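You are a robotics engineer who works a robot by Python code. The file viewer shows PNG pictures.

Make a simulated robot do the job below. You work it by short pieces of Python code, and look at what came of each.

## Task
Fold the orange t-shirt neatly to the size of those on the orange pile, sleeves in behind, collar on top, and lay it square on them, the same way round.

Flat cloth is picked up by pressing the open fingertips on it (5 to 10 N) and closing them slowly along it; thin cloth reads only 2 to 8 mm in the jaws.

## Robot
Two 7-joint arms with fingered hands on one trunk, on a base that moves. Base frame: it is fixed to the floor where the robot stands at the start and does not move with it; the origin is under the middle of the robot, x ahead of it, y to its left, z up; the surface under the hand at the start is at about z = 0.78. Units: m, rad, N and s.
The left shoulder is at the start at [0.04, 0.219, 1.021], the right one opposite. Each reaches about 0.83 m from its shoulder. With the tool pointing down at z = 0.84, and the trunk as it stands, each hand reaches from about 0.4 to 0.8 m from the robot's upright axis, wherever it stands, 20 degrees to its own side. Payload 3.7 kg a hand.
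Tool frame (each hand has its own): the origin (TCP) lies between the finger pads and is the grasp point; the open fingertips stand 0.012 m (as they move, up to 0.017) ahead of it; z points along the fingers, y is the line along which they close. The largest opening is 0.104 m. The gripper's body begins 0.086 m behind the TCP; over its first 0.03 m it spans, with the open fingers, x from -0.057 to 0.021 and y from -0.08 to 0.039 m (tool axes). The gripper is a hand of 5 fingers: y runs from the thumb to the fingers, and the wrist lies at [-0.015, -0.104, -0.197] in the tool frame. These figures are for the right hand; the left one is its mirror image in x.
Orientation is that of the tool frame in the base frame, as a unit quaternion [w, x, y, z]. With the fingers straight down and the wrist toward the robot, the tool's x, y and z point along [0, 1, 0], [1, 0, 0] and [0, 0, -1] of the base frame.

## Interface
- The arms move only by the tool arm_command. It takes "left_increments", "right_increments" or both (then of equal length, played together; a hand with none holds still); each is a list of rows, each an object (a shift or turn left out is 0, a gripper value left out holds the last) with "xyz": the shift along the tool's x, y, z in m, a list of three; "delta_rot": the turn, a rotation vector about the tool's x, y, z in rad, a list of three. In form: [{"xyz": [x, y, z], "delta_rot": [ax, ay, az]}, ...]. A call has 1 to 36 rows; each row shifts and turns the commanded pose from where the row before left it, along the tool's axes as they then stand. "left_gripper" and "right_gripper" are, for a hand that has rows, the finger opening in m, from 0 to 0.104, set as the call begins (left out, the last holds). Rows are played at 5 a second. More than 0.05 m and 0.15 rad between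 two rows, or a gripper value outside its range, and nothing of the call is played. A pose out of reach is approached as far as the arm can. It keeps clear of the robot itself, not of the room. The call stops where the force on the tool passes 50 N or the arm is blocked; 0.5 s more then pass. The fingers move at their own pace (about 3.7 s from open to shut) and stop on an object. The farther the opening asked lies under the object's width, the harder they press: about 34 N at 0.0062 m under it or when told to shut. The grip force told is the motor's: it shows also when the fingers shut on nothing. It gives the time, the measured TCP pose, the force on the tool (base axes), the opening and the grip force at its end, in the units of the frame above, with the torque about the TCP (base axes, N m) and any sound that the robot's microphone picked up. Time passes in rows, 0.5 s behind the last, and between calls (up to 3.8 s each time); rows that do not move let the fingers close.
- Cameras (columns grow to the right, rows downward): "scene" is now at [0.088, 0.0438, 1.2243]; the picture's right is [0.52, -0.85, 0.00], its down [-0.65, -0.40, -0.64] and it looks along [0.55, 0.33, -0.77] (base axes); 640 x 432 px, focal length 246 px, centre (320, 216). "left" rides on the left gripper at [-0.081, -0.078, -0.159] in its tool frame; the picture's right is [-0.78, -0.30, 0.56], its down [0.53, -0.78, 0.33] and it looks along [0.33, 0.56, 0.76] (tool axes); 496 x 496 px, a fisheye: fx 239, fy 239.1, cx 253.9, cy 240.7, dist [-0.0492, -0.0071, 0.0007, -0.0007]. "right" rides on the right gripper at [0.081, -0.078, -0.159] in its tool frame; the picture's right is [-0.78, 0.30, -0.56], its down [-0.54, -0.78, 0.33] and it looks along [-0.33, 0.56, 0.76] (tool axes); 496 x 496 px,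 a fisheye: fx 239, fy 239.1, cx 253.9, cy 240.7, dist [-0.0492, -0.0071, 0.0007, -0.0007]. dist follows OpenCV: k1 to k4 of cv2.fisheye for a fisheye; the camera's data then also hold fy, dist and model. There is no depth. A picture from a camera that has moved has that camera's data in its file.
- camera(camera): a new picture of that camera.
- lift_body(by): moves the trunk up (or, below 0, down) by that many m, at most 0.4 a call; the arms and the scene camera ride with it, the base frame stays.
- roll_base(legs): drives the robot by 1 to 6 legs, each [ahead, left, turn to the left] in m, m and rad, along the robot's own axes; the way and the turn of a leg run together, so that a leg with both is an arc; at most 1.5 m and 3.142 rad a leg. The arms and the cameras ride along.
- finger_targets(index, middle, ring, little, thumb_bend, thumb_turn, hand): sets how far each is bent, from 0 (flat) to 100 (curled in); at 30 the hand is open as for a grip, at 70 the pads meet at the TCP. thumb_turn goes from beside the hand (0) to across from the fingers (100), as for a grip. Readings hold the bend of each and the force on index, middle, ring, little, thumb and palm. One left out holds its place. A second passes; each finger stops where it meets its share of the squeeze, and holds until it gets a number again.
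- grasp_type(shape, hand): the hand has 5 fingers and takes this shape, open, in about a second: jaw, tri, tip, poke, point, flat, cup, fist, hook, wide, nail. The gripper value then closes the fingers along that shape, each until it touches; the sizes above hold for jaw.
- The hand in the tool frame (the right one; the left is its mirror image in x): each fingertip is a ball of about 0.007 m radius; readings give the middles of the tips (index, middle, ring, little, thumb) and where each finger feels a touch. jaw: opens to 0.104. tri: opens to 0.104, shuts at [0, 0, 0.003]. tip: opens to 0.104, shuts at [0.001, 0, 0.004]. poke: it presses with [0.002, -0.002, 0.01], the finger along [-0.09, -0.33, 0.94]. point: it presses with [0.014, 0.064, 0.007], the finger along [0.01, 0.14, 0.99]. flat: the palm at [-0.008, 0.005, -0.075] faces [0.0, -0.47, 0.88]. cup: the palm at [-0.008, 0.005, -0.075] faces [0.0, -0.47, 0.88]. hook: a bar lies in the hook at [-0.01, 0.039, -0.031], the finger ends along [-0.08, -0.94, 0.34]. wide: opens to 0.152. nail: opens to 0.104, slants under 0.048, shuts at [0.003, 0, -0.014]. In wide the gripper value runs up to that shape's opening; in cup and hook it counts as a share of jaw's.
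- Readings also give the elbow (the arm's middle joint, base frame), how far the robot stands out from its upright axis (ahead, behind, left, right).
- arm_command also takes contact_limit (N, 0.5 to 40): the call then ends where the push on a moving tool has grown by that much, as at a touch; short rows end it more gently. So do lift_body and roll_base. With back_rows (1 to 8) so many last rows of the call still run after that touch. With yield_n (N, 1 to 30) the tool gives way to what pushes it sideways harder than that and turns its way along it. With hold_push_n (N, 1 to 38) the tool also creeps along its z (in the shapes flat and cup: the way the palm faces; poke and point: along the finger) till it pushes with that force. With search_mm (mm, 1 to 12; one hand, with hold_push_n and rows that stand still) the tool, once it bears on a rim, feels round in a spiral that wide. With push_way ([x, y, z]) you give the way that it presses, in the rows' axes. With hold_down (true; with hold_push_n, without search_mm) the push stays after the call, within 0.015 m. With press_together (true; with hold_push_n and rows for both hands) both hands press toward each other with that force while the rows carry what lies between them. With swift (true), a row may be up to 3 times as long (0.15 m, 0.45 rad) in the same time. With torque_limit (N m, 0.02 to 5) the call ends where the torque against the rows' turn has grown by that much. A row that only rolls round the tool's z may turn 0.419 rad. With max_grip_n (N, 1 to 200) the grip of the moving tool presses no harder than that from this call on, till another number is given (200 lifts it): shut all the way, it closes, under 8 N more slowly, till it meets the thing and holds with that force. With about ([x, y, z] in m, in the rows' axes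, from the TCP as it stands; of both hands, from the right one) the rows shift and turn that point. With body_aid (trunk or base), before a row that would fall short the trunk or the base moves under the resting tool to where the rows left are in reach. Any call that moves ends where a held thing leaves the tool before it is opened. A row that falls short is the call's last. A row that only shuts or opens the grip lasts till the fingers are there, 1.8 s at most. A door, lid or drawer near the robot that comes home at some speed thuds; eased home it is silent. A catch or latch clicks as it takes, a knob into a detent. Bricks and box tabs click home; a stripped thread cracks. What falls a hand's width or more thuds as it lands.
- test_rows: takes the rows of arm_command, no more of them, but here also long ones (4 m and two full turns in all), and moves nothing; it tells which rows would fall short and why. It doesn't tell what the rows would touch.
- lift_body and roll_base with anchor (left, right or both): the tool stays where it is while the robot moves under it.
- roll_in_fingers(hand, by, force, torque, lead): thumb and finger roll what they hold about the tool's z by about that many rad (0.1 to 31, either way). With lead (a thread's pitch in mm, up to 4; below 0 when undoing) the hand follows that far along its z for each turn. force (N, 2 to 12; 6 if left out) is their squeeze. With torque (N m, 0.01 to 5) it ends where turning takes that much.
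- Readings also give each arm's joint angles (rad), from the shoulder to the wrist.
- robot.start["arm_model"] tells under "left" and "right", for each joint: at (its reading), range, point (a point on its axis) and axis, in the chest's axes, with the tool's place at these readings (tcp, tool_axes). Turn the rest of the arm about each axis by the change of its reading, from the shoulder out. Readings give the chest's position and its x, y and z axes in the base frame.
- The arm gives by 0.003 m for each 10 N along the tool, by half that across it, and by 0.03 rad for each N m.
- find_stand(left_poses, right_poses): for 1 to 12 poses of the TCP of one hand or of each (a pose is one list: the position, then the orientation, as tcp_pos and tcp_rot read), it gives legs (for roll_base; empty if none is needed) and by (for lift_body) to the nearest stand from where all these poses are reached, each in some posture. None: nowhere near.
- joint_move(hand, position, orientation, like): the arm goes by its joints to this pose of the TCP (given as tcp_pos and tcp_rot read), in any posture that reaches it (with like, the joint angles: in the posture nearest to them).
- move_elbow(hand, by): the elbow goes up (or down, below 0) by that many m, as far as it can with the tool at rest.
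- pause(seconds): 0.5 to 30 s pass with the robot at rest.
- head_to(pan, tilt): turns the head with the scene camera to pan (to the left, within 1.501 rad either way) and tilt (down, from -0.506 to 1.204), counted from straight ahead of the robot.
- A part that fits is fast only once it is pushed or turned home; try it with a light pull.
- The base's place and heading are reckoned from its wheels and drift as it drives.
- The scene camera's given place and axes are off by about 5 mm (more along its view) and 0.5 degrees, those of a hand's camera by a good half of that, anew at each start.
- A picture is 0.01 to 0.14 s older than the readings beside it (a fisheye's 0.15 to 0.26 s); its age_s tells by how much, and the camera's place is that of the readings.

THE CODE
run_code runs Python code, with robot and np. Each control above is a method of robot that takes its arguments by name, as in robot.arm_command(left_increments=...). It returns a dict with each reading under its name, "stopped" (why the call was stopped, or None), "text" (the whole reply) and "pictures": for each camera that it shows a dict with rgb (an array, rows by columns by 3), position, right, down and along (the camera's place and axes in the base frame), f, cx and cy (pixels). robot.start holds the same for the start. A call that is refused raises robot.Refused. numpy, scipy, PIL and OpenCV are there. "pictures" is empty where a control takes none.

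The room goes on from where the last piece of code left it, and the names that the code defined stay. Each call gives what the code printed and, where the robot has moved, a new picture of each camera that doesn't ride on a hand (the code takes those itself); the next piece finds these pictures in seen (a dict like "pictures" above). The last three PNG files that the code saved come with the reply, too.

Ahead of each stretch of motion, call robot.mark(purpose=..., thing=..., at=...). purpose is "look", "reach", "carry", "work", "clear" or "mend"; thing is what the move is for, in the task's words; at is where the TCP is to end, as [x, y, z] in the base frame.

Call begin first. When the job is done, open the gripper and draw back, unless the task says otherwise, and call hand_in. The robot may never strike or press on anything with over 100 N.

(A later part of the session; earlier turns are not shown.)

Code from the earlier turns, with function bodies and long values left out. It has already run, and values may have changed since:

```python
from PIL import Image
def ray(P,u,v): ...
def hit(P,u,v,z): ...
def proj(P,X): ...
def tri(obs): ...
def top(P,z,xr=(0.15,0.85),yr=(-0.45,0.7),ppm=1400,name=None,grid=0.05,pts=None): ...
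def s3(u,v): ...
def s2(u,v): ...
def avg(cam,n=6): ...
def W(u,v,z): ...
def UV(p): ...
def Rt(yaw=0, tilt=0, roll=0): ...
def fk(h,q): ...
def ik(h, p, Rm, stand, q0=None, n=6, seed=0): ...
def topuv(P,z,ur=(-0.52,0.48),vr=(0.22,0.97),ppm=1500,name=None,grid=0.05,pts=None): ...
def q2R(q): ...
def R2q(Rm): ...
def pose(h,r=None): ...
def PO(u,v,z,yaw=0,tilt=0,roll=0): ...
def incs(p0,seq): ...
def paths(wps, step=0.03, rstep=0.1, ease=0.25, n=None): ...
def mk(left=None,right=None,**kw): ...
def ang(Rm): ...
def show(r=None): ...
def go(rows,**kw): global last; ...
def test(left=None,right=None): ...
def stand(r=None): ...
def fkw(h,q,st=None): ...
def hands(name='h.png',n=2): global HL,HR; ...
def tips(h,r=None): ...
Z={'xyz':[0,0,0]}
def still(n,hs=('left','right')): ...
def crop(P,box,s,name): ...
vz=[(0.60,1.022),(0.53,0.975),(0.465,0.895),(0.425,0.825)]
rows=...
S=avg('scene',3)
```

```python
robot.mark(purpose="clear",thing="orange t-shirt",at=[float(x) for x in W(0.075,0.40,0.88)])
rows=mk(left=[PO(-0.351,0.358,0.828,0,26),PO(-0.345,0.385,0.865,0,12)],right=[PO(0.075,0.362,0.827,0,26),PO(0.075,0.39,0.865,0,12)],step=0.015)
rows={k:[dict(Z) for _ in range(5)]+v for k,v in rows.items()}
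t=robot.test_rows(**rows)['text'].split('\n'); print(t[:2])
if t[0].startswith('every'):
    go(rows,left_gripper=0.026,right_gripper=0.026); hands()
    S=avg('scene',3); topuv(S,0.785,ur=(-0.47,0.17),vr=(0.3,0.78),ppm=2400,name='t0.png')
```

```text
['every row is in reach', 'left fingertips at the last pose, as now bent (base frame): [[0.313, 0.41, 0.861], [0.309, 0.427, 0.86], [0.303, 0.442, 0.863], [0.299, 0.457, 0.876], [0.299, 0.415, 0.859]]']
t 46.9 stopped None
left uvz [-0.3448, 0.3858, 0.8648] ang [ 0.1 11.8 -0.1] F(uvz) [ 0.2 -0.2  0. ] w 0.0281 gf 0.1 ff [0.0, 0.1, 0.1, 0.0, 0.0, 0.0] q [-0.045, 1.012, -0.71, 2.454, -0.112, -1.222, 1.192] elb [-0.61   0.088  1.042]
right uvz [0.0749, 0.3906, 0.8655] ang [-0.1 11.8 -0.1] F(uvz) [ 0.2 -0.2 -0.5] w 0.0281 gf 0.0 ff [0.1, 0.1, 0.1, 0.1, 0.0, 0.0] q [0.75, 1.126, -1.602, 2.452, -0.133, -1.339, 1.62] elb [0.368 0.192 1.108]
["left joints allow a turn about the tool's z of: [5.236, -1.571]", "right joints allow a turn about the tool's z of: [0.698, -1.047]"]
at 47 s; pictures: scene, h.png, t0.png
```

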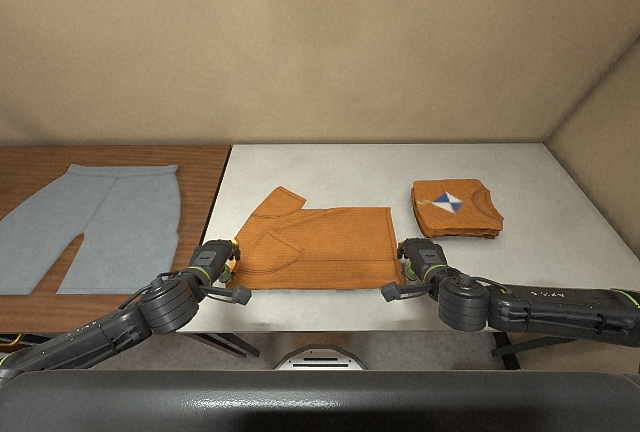

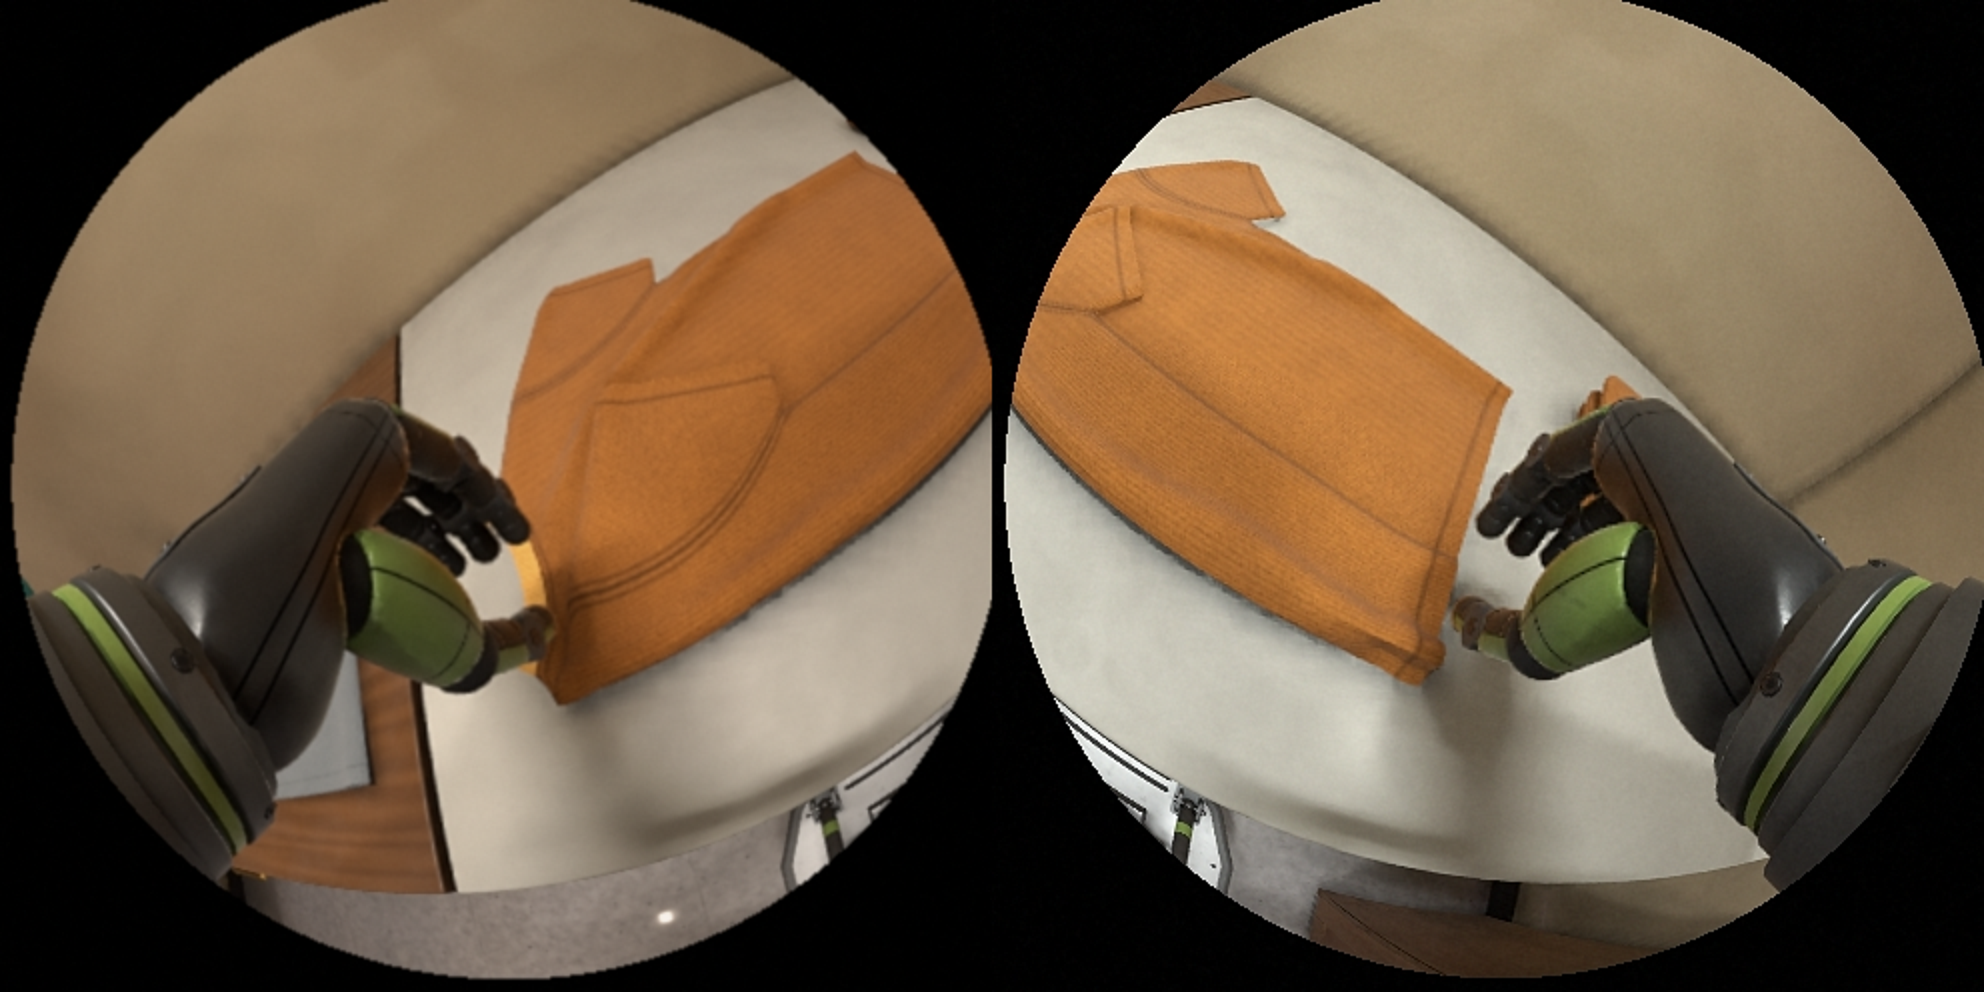

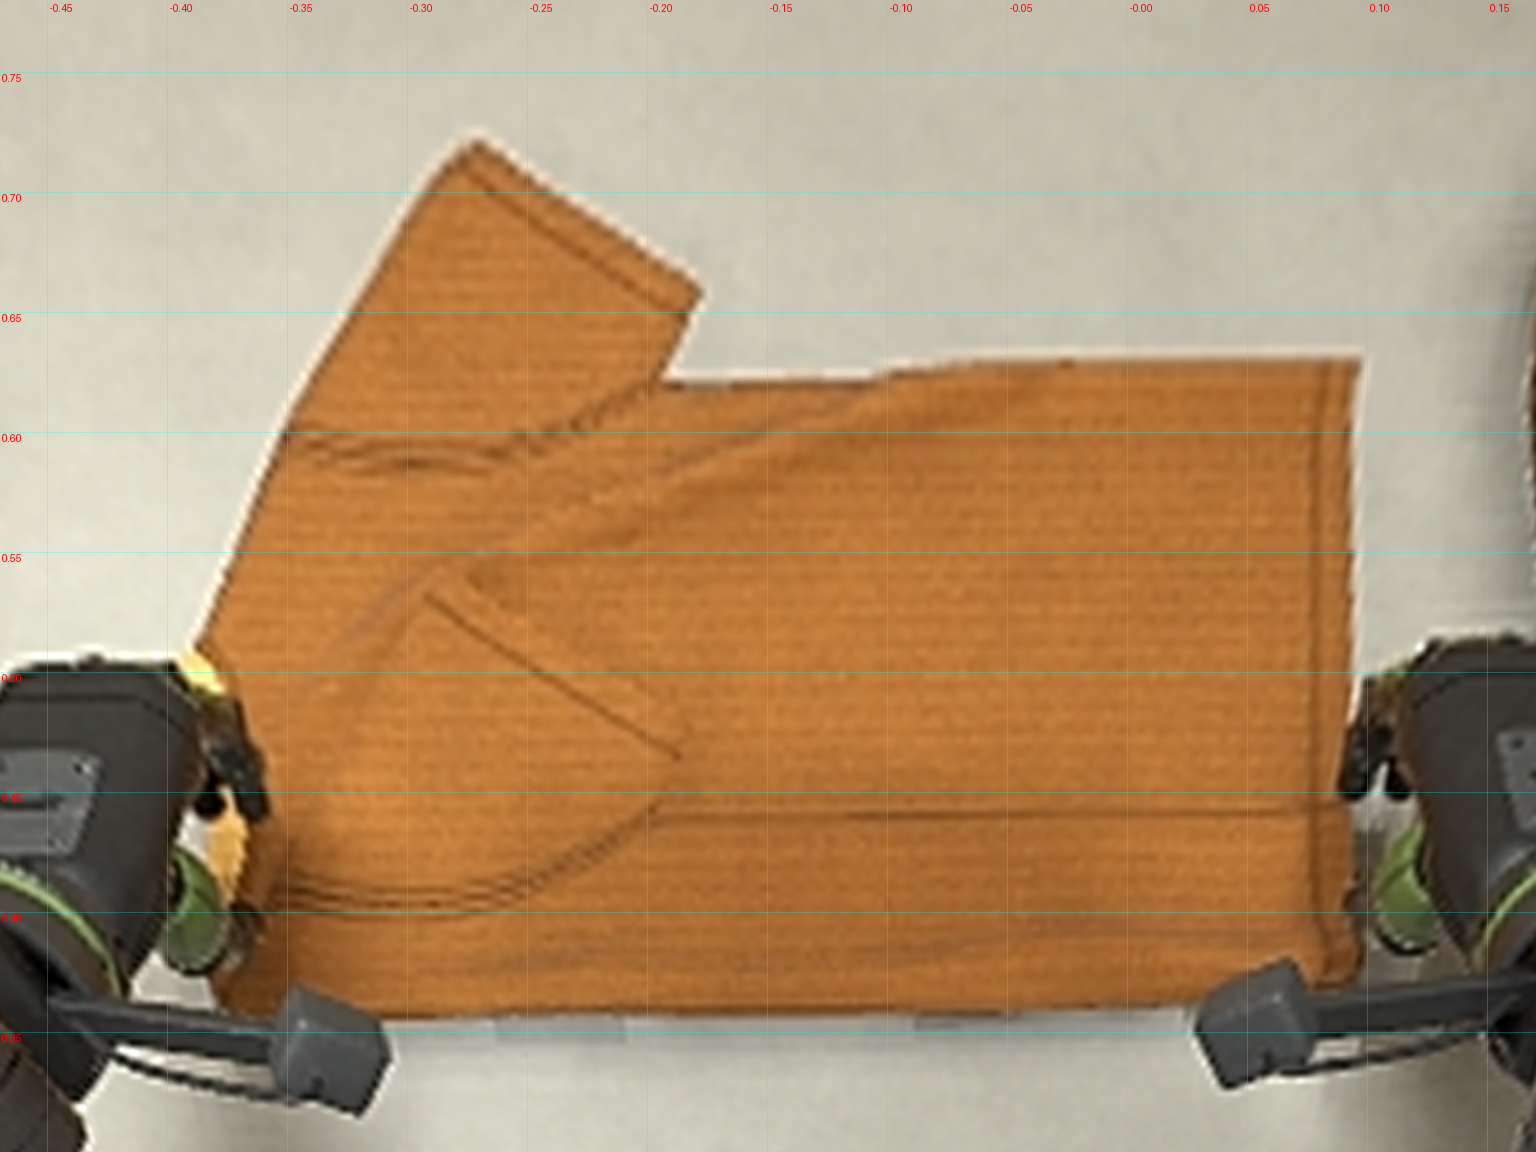

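```python
robot.mark(purpose="reach",thing="orange t-shirt",at=[float(x) for x in W(-0.268,0.676,0.796)])
rows=mk(left=[PO(-0.29,0.60,0.865,0,3),PO(-0.268,0.674,0.818)],right=[PO(0.072,0.54,0.862,0,3),PO(0.072,0.602,0.816)],step=0.04)
t=robot.test_rows(**rows)['text'].split('\n'); print(t[:1])
if t[0].startswith('every'):
    go(rows,left_gripper=0.04,right_gripper=0.03); hands()
    S=avg('scene',3); topuv(S,0.785,ur=(-0.47,0.17),vr=(0.3,0.78),ppm=2400,name='t0.png')
    a=topuv(HL,0.787,ur=(-0.42,-0.1),vr=(0.45,0.78),ppm=2500,pts=tips('left')); b=topuv(HR,0.785,ur=(-0.17,0.15),vr=(0.45,0.78),ppm=2500,pts=tips('right'))
    Image.fromarray(np.hstack([np.array(a),np.array(b)])).save('t1.png')
```

```text
['every row is in reach']
t 50.2 stopped None
left uvz [-0.2693, 0.6734, 0.8178] ang [-0.2  0.1  0.1] F(uvz) [-0.  -0.2 -0.1] w 0.0406 gf 0.1 ff [0.1, 0.1, 0.0, 0.1, 0.0, 0.0] q [0.789, 0.304, -0.817, 1.189, 0.353, -1.084, 0.641] elb [-0.43   0.31   1.015]
right uvz [0.0726, 0.6019, 0.8166] ang [-0.2  0.2  0.1] F(uvz) [-0.3 -0.3 -0.1] w 0.0309 gf 0.0 ff [0.0, 0.0, 0.0, 0.1, 0.0, 0.0] q [1.058, 0.749, -1.504, 1.583, 0.565, -0.944, 1.166] elb [0.291 0.302 1.102]
["left joints allow a turn about the tool's z of: [1.222, -1.222]", "right joints allow a turn about the tool's z of: [2.094, -0.524]"]
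at 50 s; pictures: scene, h.png, t0.png, t1.png
```

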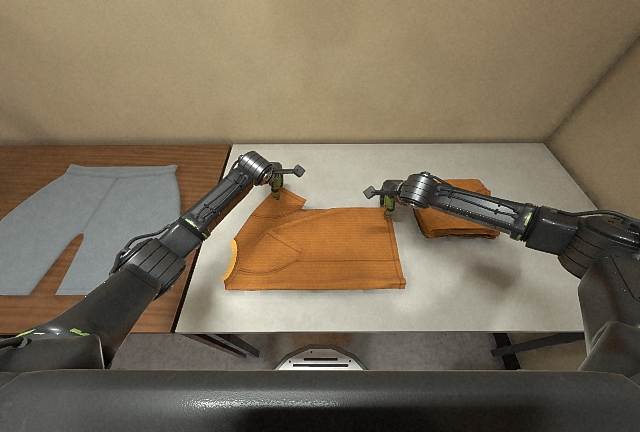

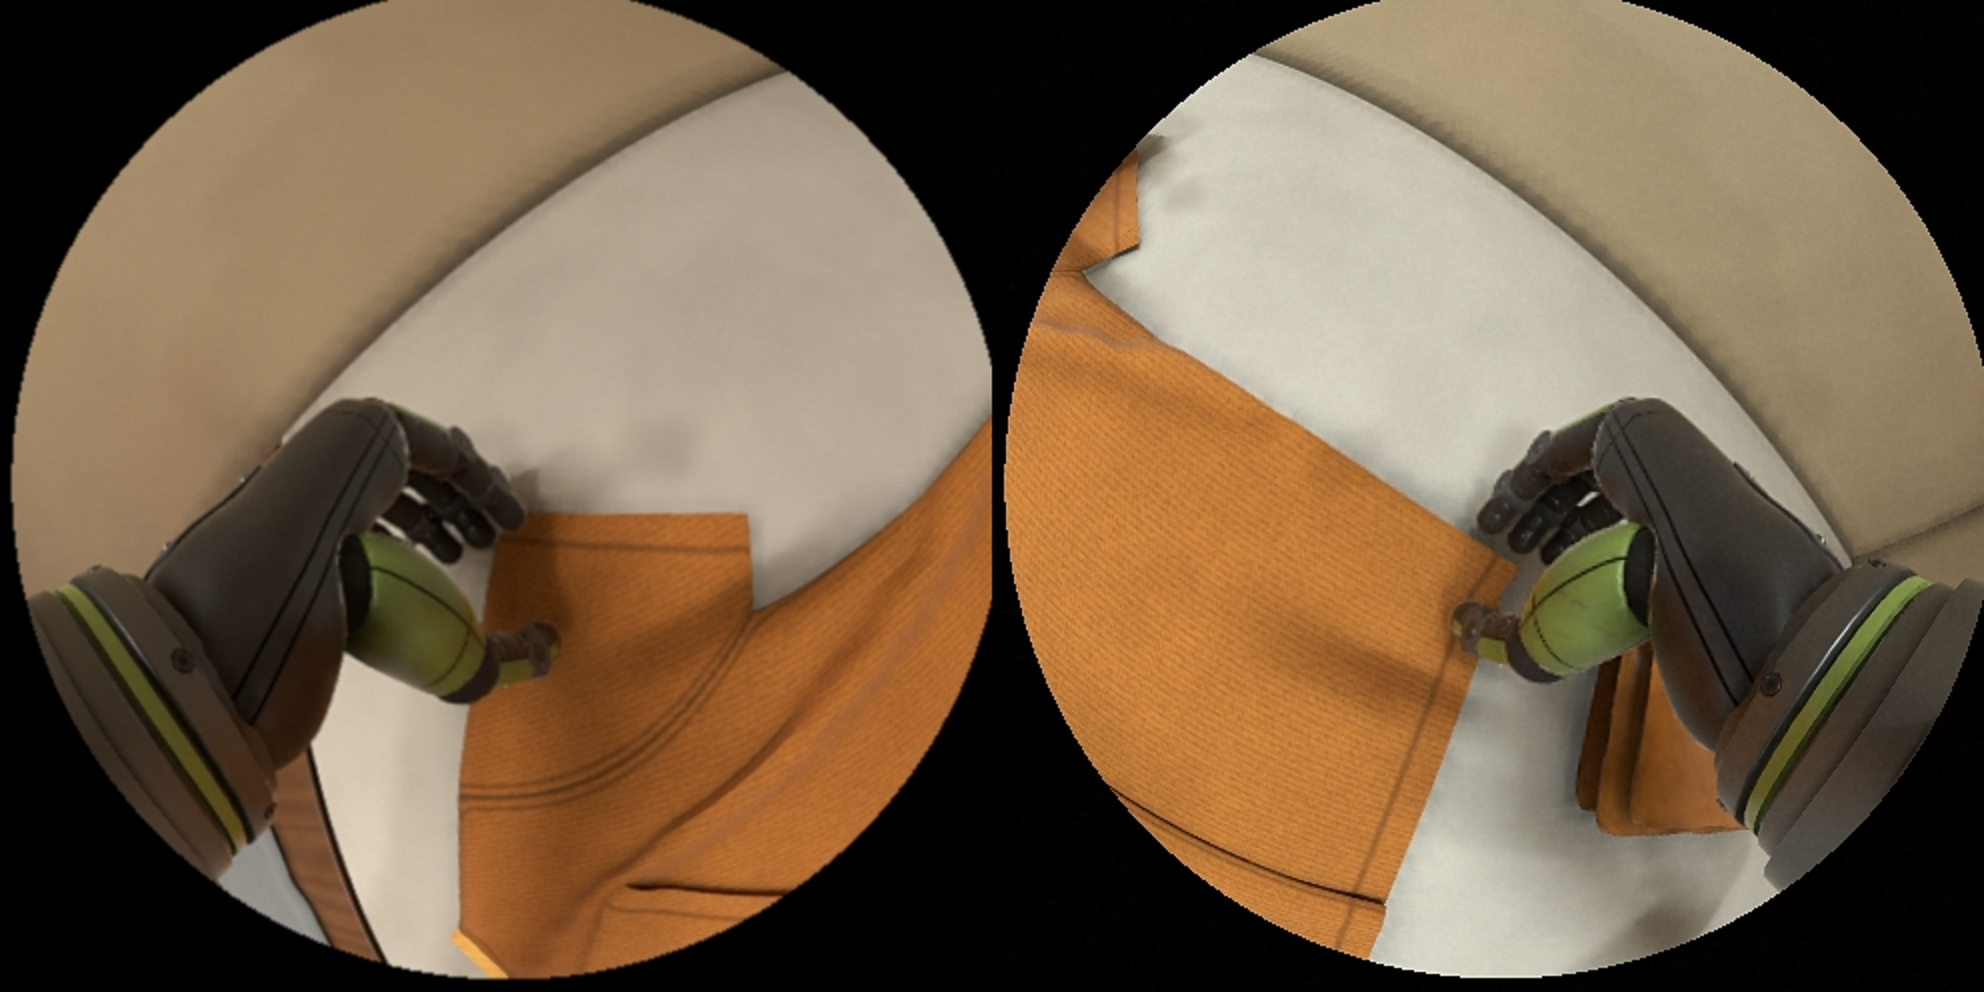

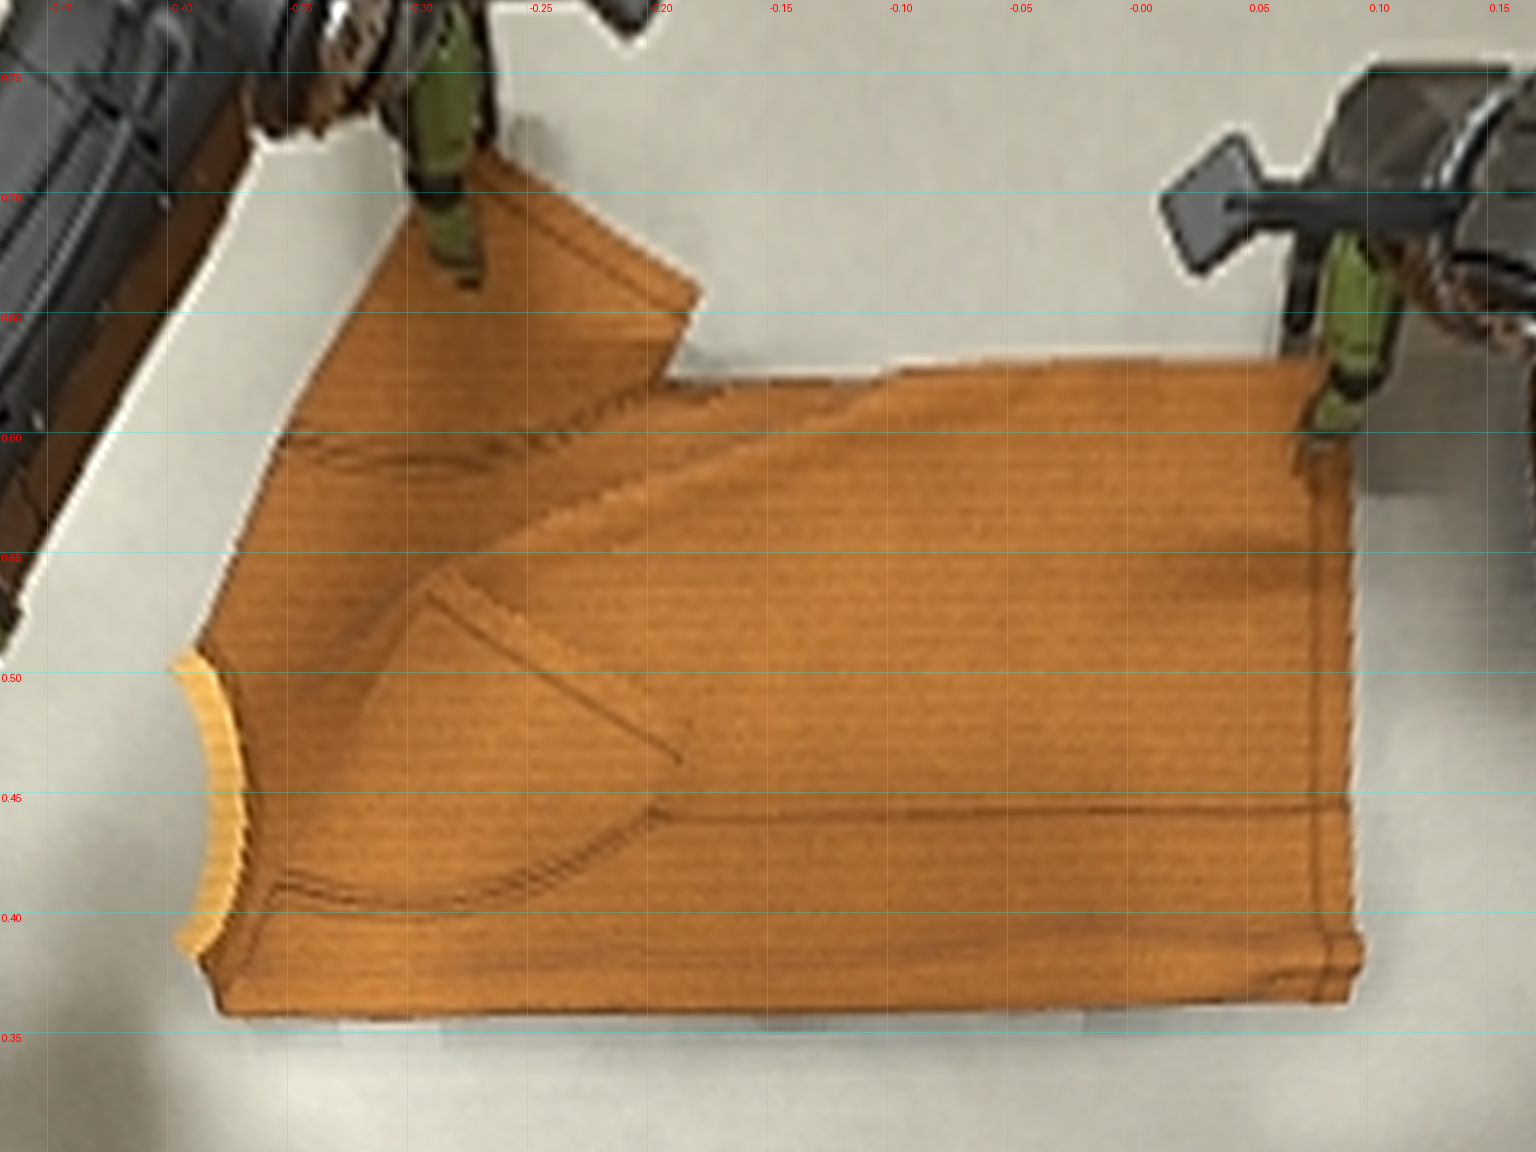

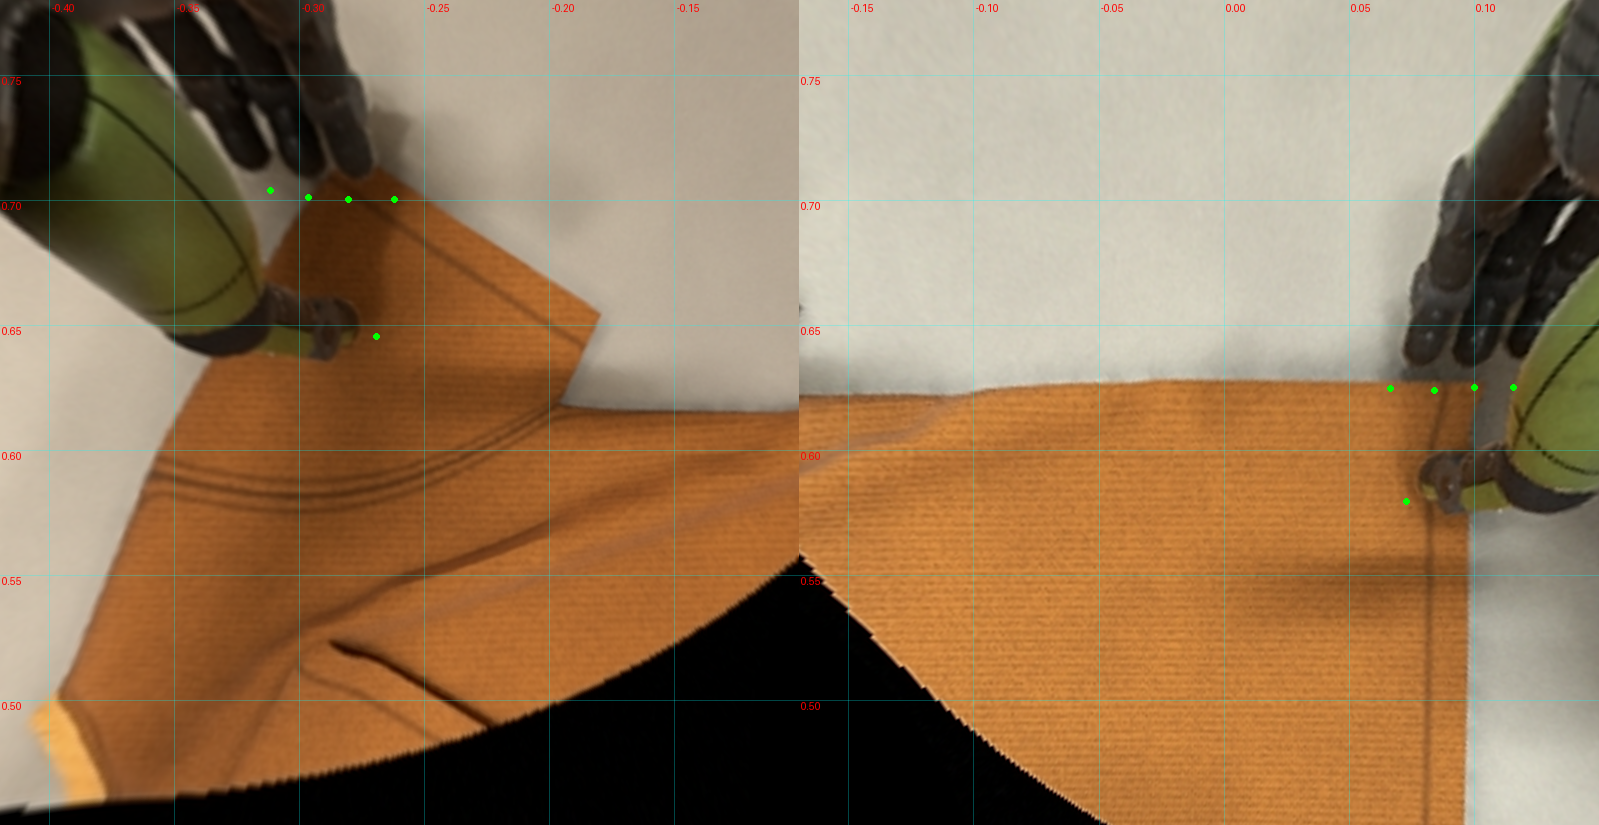

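```python
go(mk(left=[PO(-0.271,0.673,0.802)],right=[PO(0.072,0.599,0.800)],n=3))
go(still(5),hold_push_n=7)
robot.mark(purpose="work",thing="orange t-shirt",at=[float(x) for x in W(0.072,0.599,0.794)])
go(still(8),hold_push_n=7,left_gripper=0.0,right_gripper=0.0)
hands()
S=avg('scene',3); topuv(S,0.785,ur=(-0.47,0.17),vr=(0.3,0.78),ppm=2400,name='t0.png')
a=topuv(HL,0.787,ur=(-0.42,-0.1),vr=(0.45,0.78),ppm=2500,pts=tips('left')); b=topuv(HR,0.785,ur=(-0.17,0.15),vr=(0.45,0.78),ppm=2500,pts=tips('right'))
Image.fromarray(np.hstack([np.array(a),np.array(b)])).save('t1.png')
```

```text
t 51.3 stopped None
left uvz [-0.2704, 0.6739, 0.8019] ang [-0.2  0.2 -0. ] F(uvz) [ 0.2 -0.   0. ] w 0.0406 gf 0.1 ff [0.0, 0.0, 0.0, 0.1, 0.0, 0.0] q [0.777, 0.29, -0.82, 1.143, 0.34, -1.037, 0.637] elb [-0.426  0.308  1.012]
right uvz [0.0722, 0.599, 0.7996] ang [-0.2  0.2 -0. ] F(uvz) [-0.2  0.   0.8] w 0.0309 gf 0.1 ff [0.1, 0.0, 0.1, 0.1, 0.0, 0.1] q [1.023, 0.735, -1.506, 1.557, 0.529, -0.92, 1.183] elb [0.288 0.299 1.093]
["left joints allow a turn about the tool's z of: [1.222, -1.222]", "right joints allow a turn about the tool's z of: [2.094, -0.524]"]
t 52.8 stopped None
left uvz [-0.2704, 0.6744, 0.7956] ang [-0.2  0.5 -0. ] F(uvz) [-0.4 -0.9  9.6] w 0.0394 gf 0.1 ff [0.0, 0.0, 0.0, 0.0, 0.0, 0.1] q [0.773, 0.279, -0.82, 1.112, 0.335, -1.007, 0.634] elb [-0.422  0.308  1.01 ]
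right uvz [0.0718, 0.5992, 0.7933] ang [-0.2  0.2  0.1] F(uvz) [ 0.3 -0.9  7.1] w 0.0316 gf 0.1 ff [0.0, 0.1, 0.0, 0.1, 0.1, 0.0] q [1.012, 0.721, -1.506, 1.527, 0.527, -0.901, 1.178] elb [0.284 0.301 1.09 ]
["left joints allow a turn about the tool's z of: [1.047, -1.047]", "right joints allow a turn about the tool's z of: [2.094, -0.524]"]
t 56.3 stopped None
left uvz [-0.2701, 0.6741, 0.7959] ang [-0.2  0.4 -0.1] F(uvz) [ 0.2 -1.9  7.3] w 0.0 gf 33.6 ff [0.0, 0.0, 0.0, 0.1, 0.0, 0.0] q [0.773, 0.279, -0.819, 1.112, 0.337, -1.009, 0.632] elb [-0.422  0.308  1.01 ]
right uvz [0.0714, 0.5993, 0.7923] ang [-0.2  0.3  0.1] F(uvz) [ 0.6 -1.6  7.2] w 0.0 gf 33.8 ff [0.0, 0.4, 0.0, 0.0, 0.0, 0.0] q [1.009, 0.721, -1.504, 1.525, 0.52, -0.901, 1.18] elb [0.284 0.3   1.089]
["left joints allow a turn about the tool's z of: [1.047, -1.047]", "right joints allow a turn about the tool's z of: [2.094, -0.524]"]
at 57 s; pictures: scene, h.png, t0.png, t1.png
```

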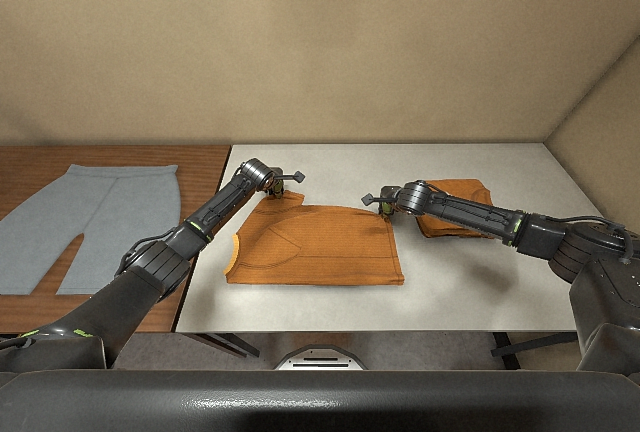

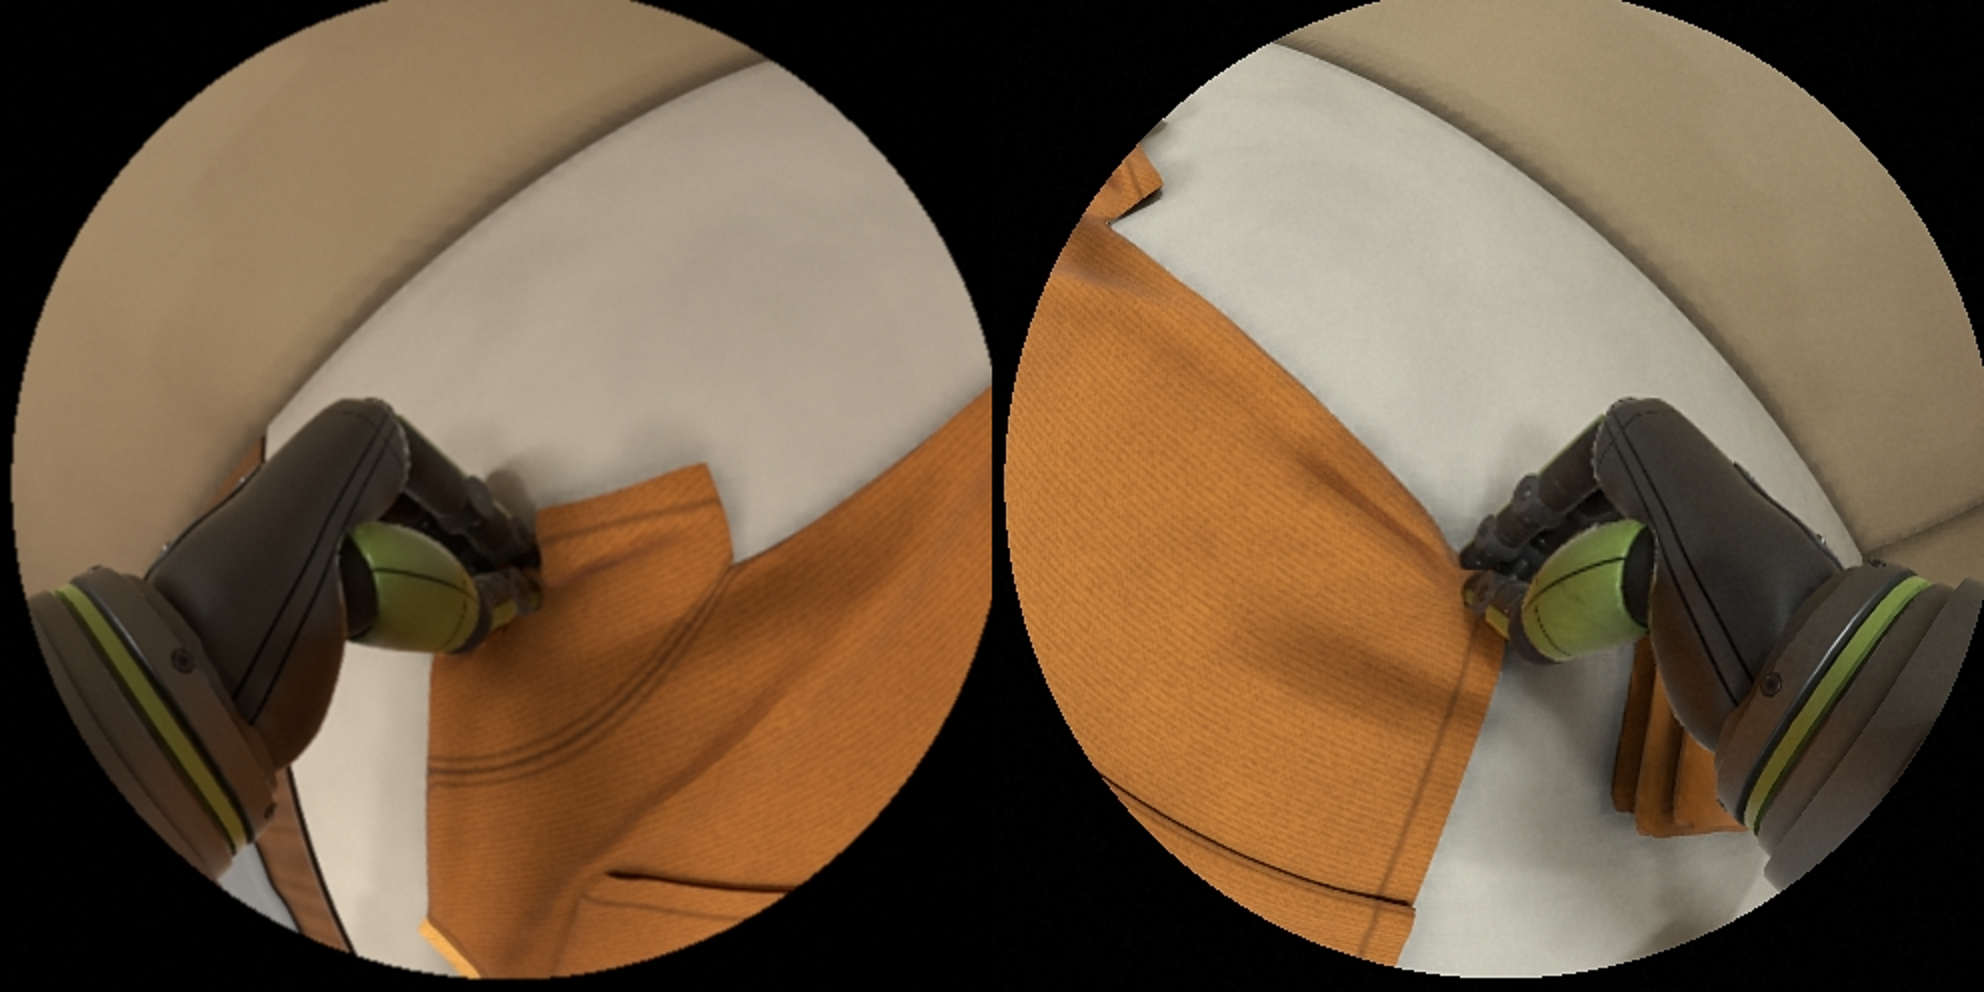

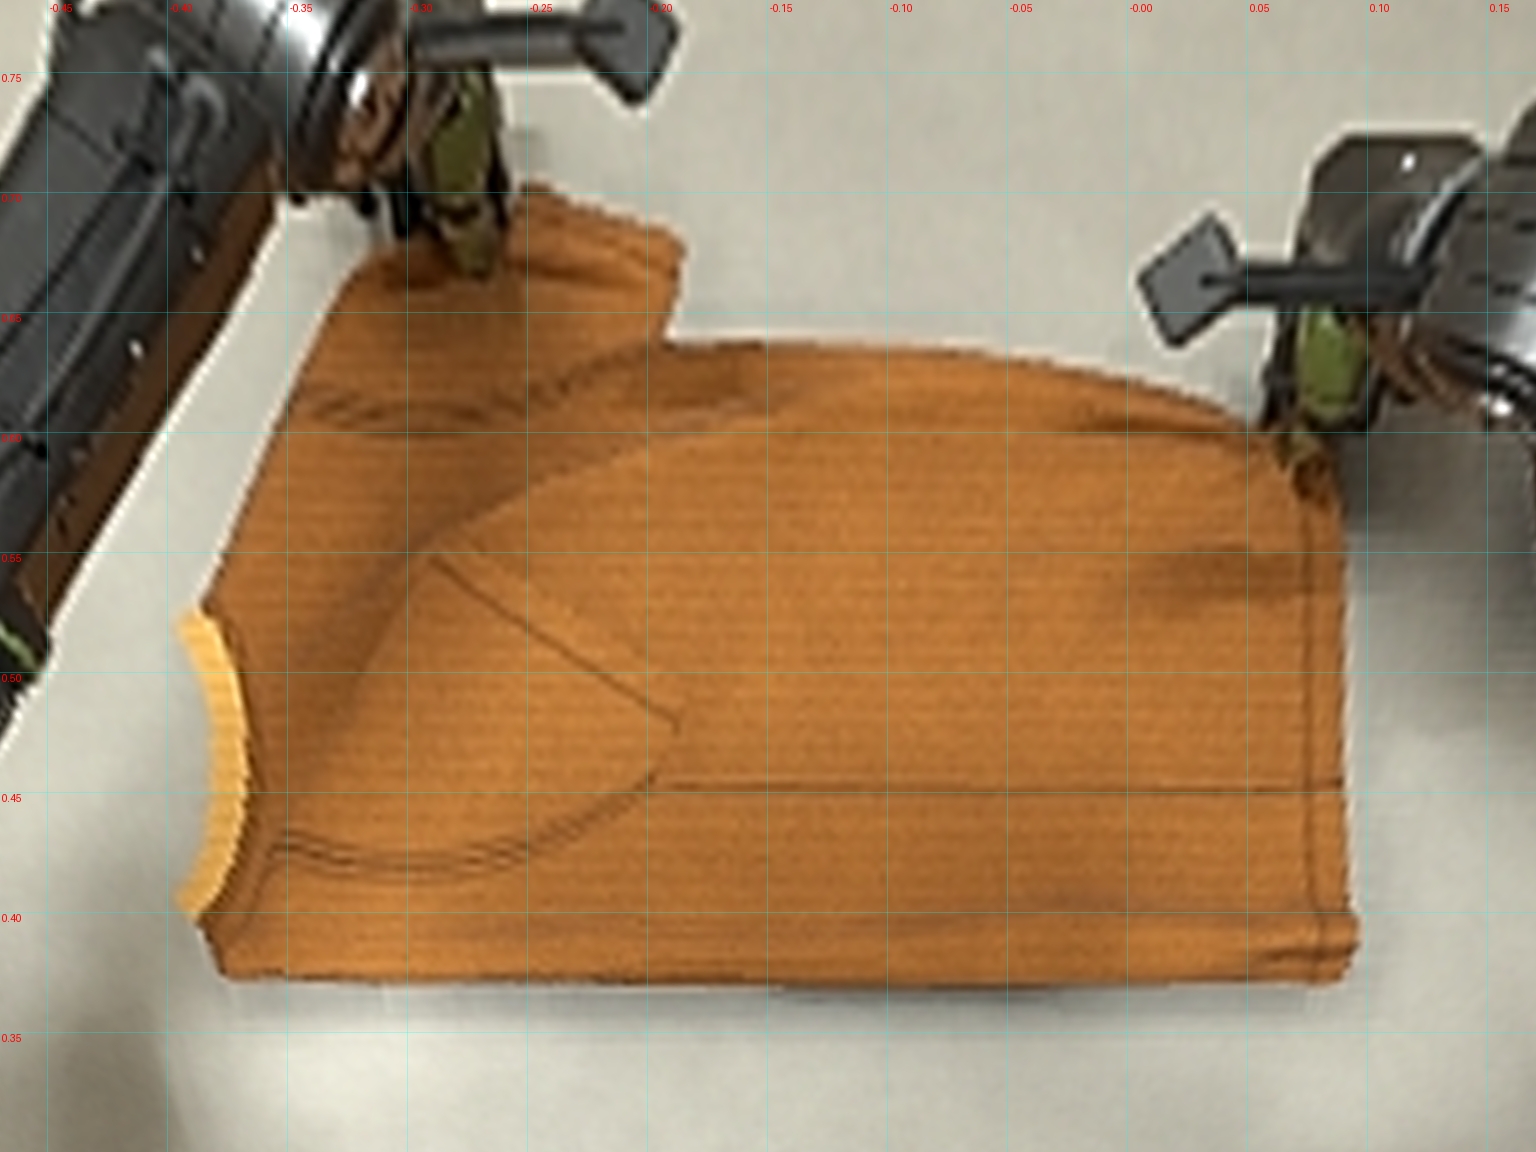

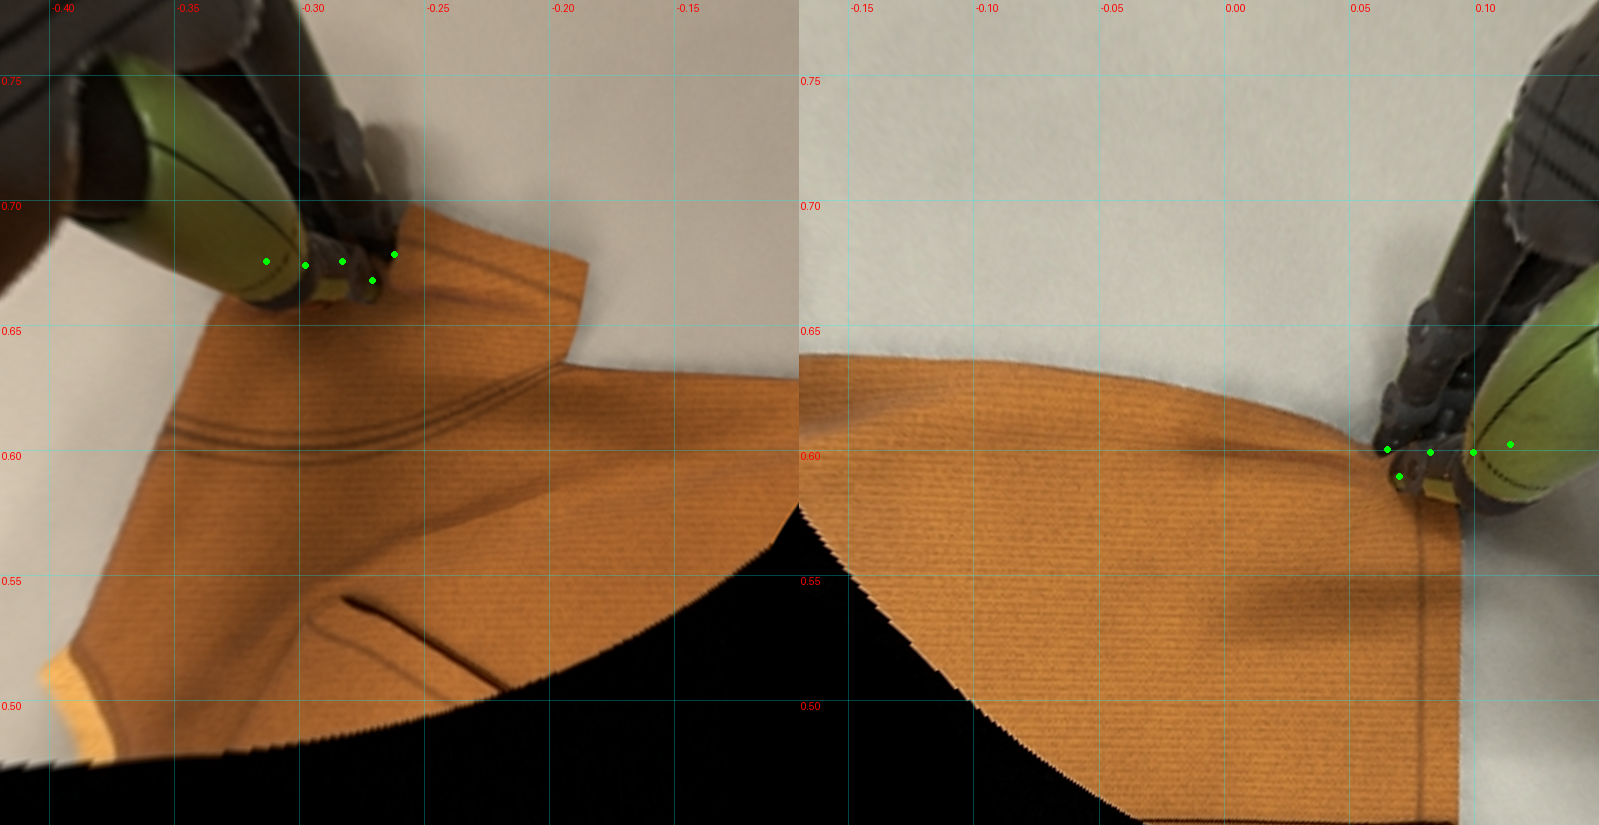

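```python
robot.mark(purpose="work",thing="orange t-shirt",at=[float(x) for x in W(-0.27,0.455,0.826)])
Lp=[(0.673,0.822,0),(0.637,0.870,8),(0.567,0.897,15),(0.498,0.875,23),(0.456,0.828,29)]
Rp=[(0.599,0.805,0),(0.587,0.822,8),(0.563,0.832,15),(0.543,0.827,23),(0.533,0.815,29)]
rows=mk(left=[PO(-0.271,v,z,0,t) for v,z,t in Lp],right=[PO(0.071,v,z,0,t) for v,z,t in Rp],step=0.022)
t=robot.test_rows(**rows)['text'].split('\n'); print(t[:1],len(rows['left_increments']))
if t[0].startswith('every'):
    go(rows); hands()
    S=avg('scene',3); topuv(S,0.79,ur=(-0.47,0.17),vr=(0.3,0.7),ppm=2400,name='t0.png')
```

```text
['every row is in reach'] 18
t 61.3 stopped None
left uvz [-0.2708, 0.4553, 0.8251] ang [ 0.2 28.4  0.5] F(uvz) [ 0.1 -0.1  0. ] w 0.0 gf 34.0 ff [0.1, 0.0, 0.1, 0.1, 0.0, 0.0] q [0.024, 0.642, -0.883, 2.114, -0.649, -1.072, 1.274] elb [-0.525  0.101  0.959]
right uvz [0.0719, 0.5328, 0.8115] ang [ 0.2 28.5 -0.1] F(uvz) [-0.5  0.1 -0.3] w 0.0 gf 33.8 ff [0.0, 0.0, 0.0, 0.1, 0.0, 0.1] q [0.658, 0.89, -1.468, 1.906, -0.475, -1.042, 1.756] elb [0.325 0.22  1.053]
["left joints allow a turn about the tool's z of: [1.92, -1.571]", "right joints allow a turn about the tool's z of: [2.618, -5.585]"]
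at 61 s; pictures: scene, h.png, t0.png
```

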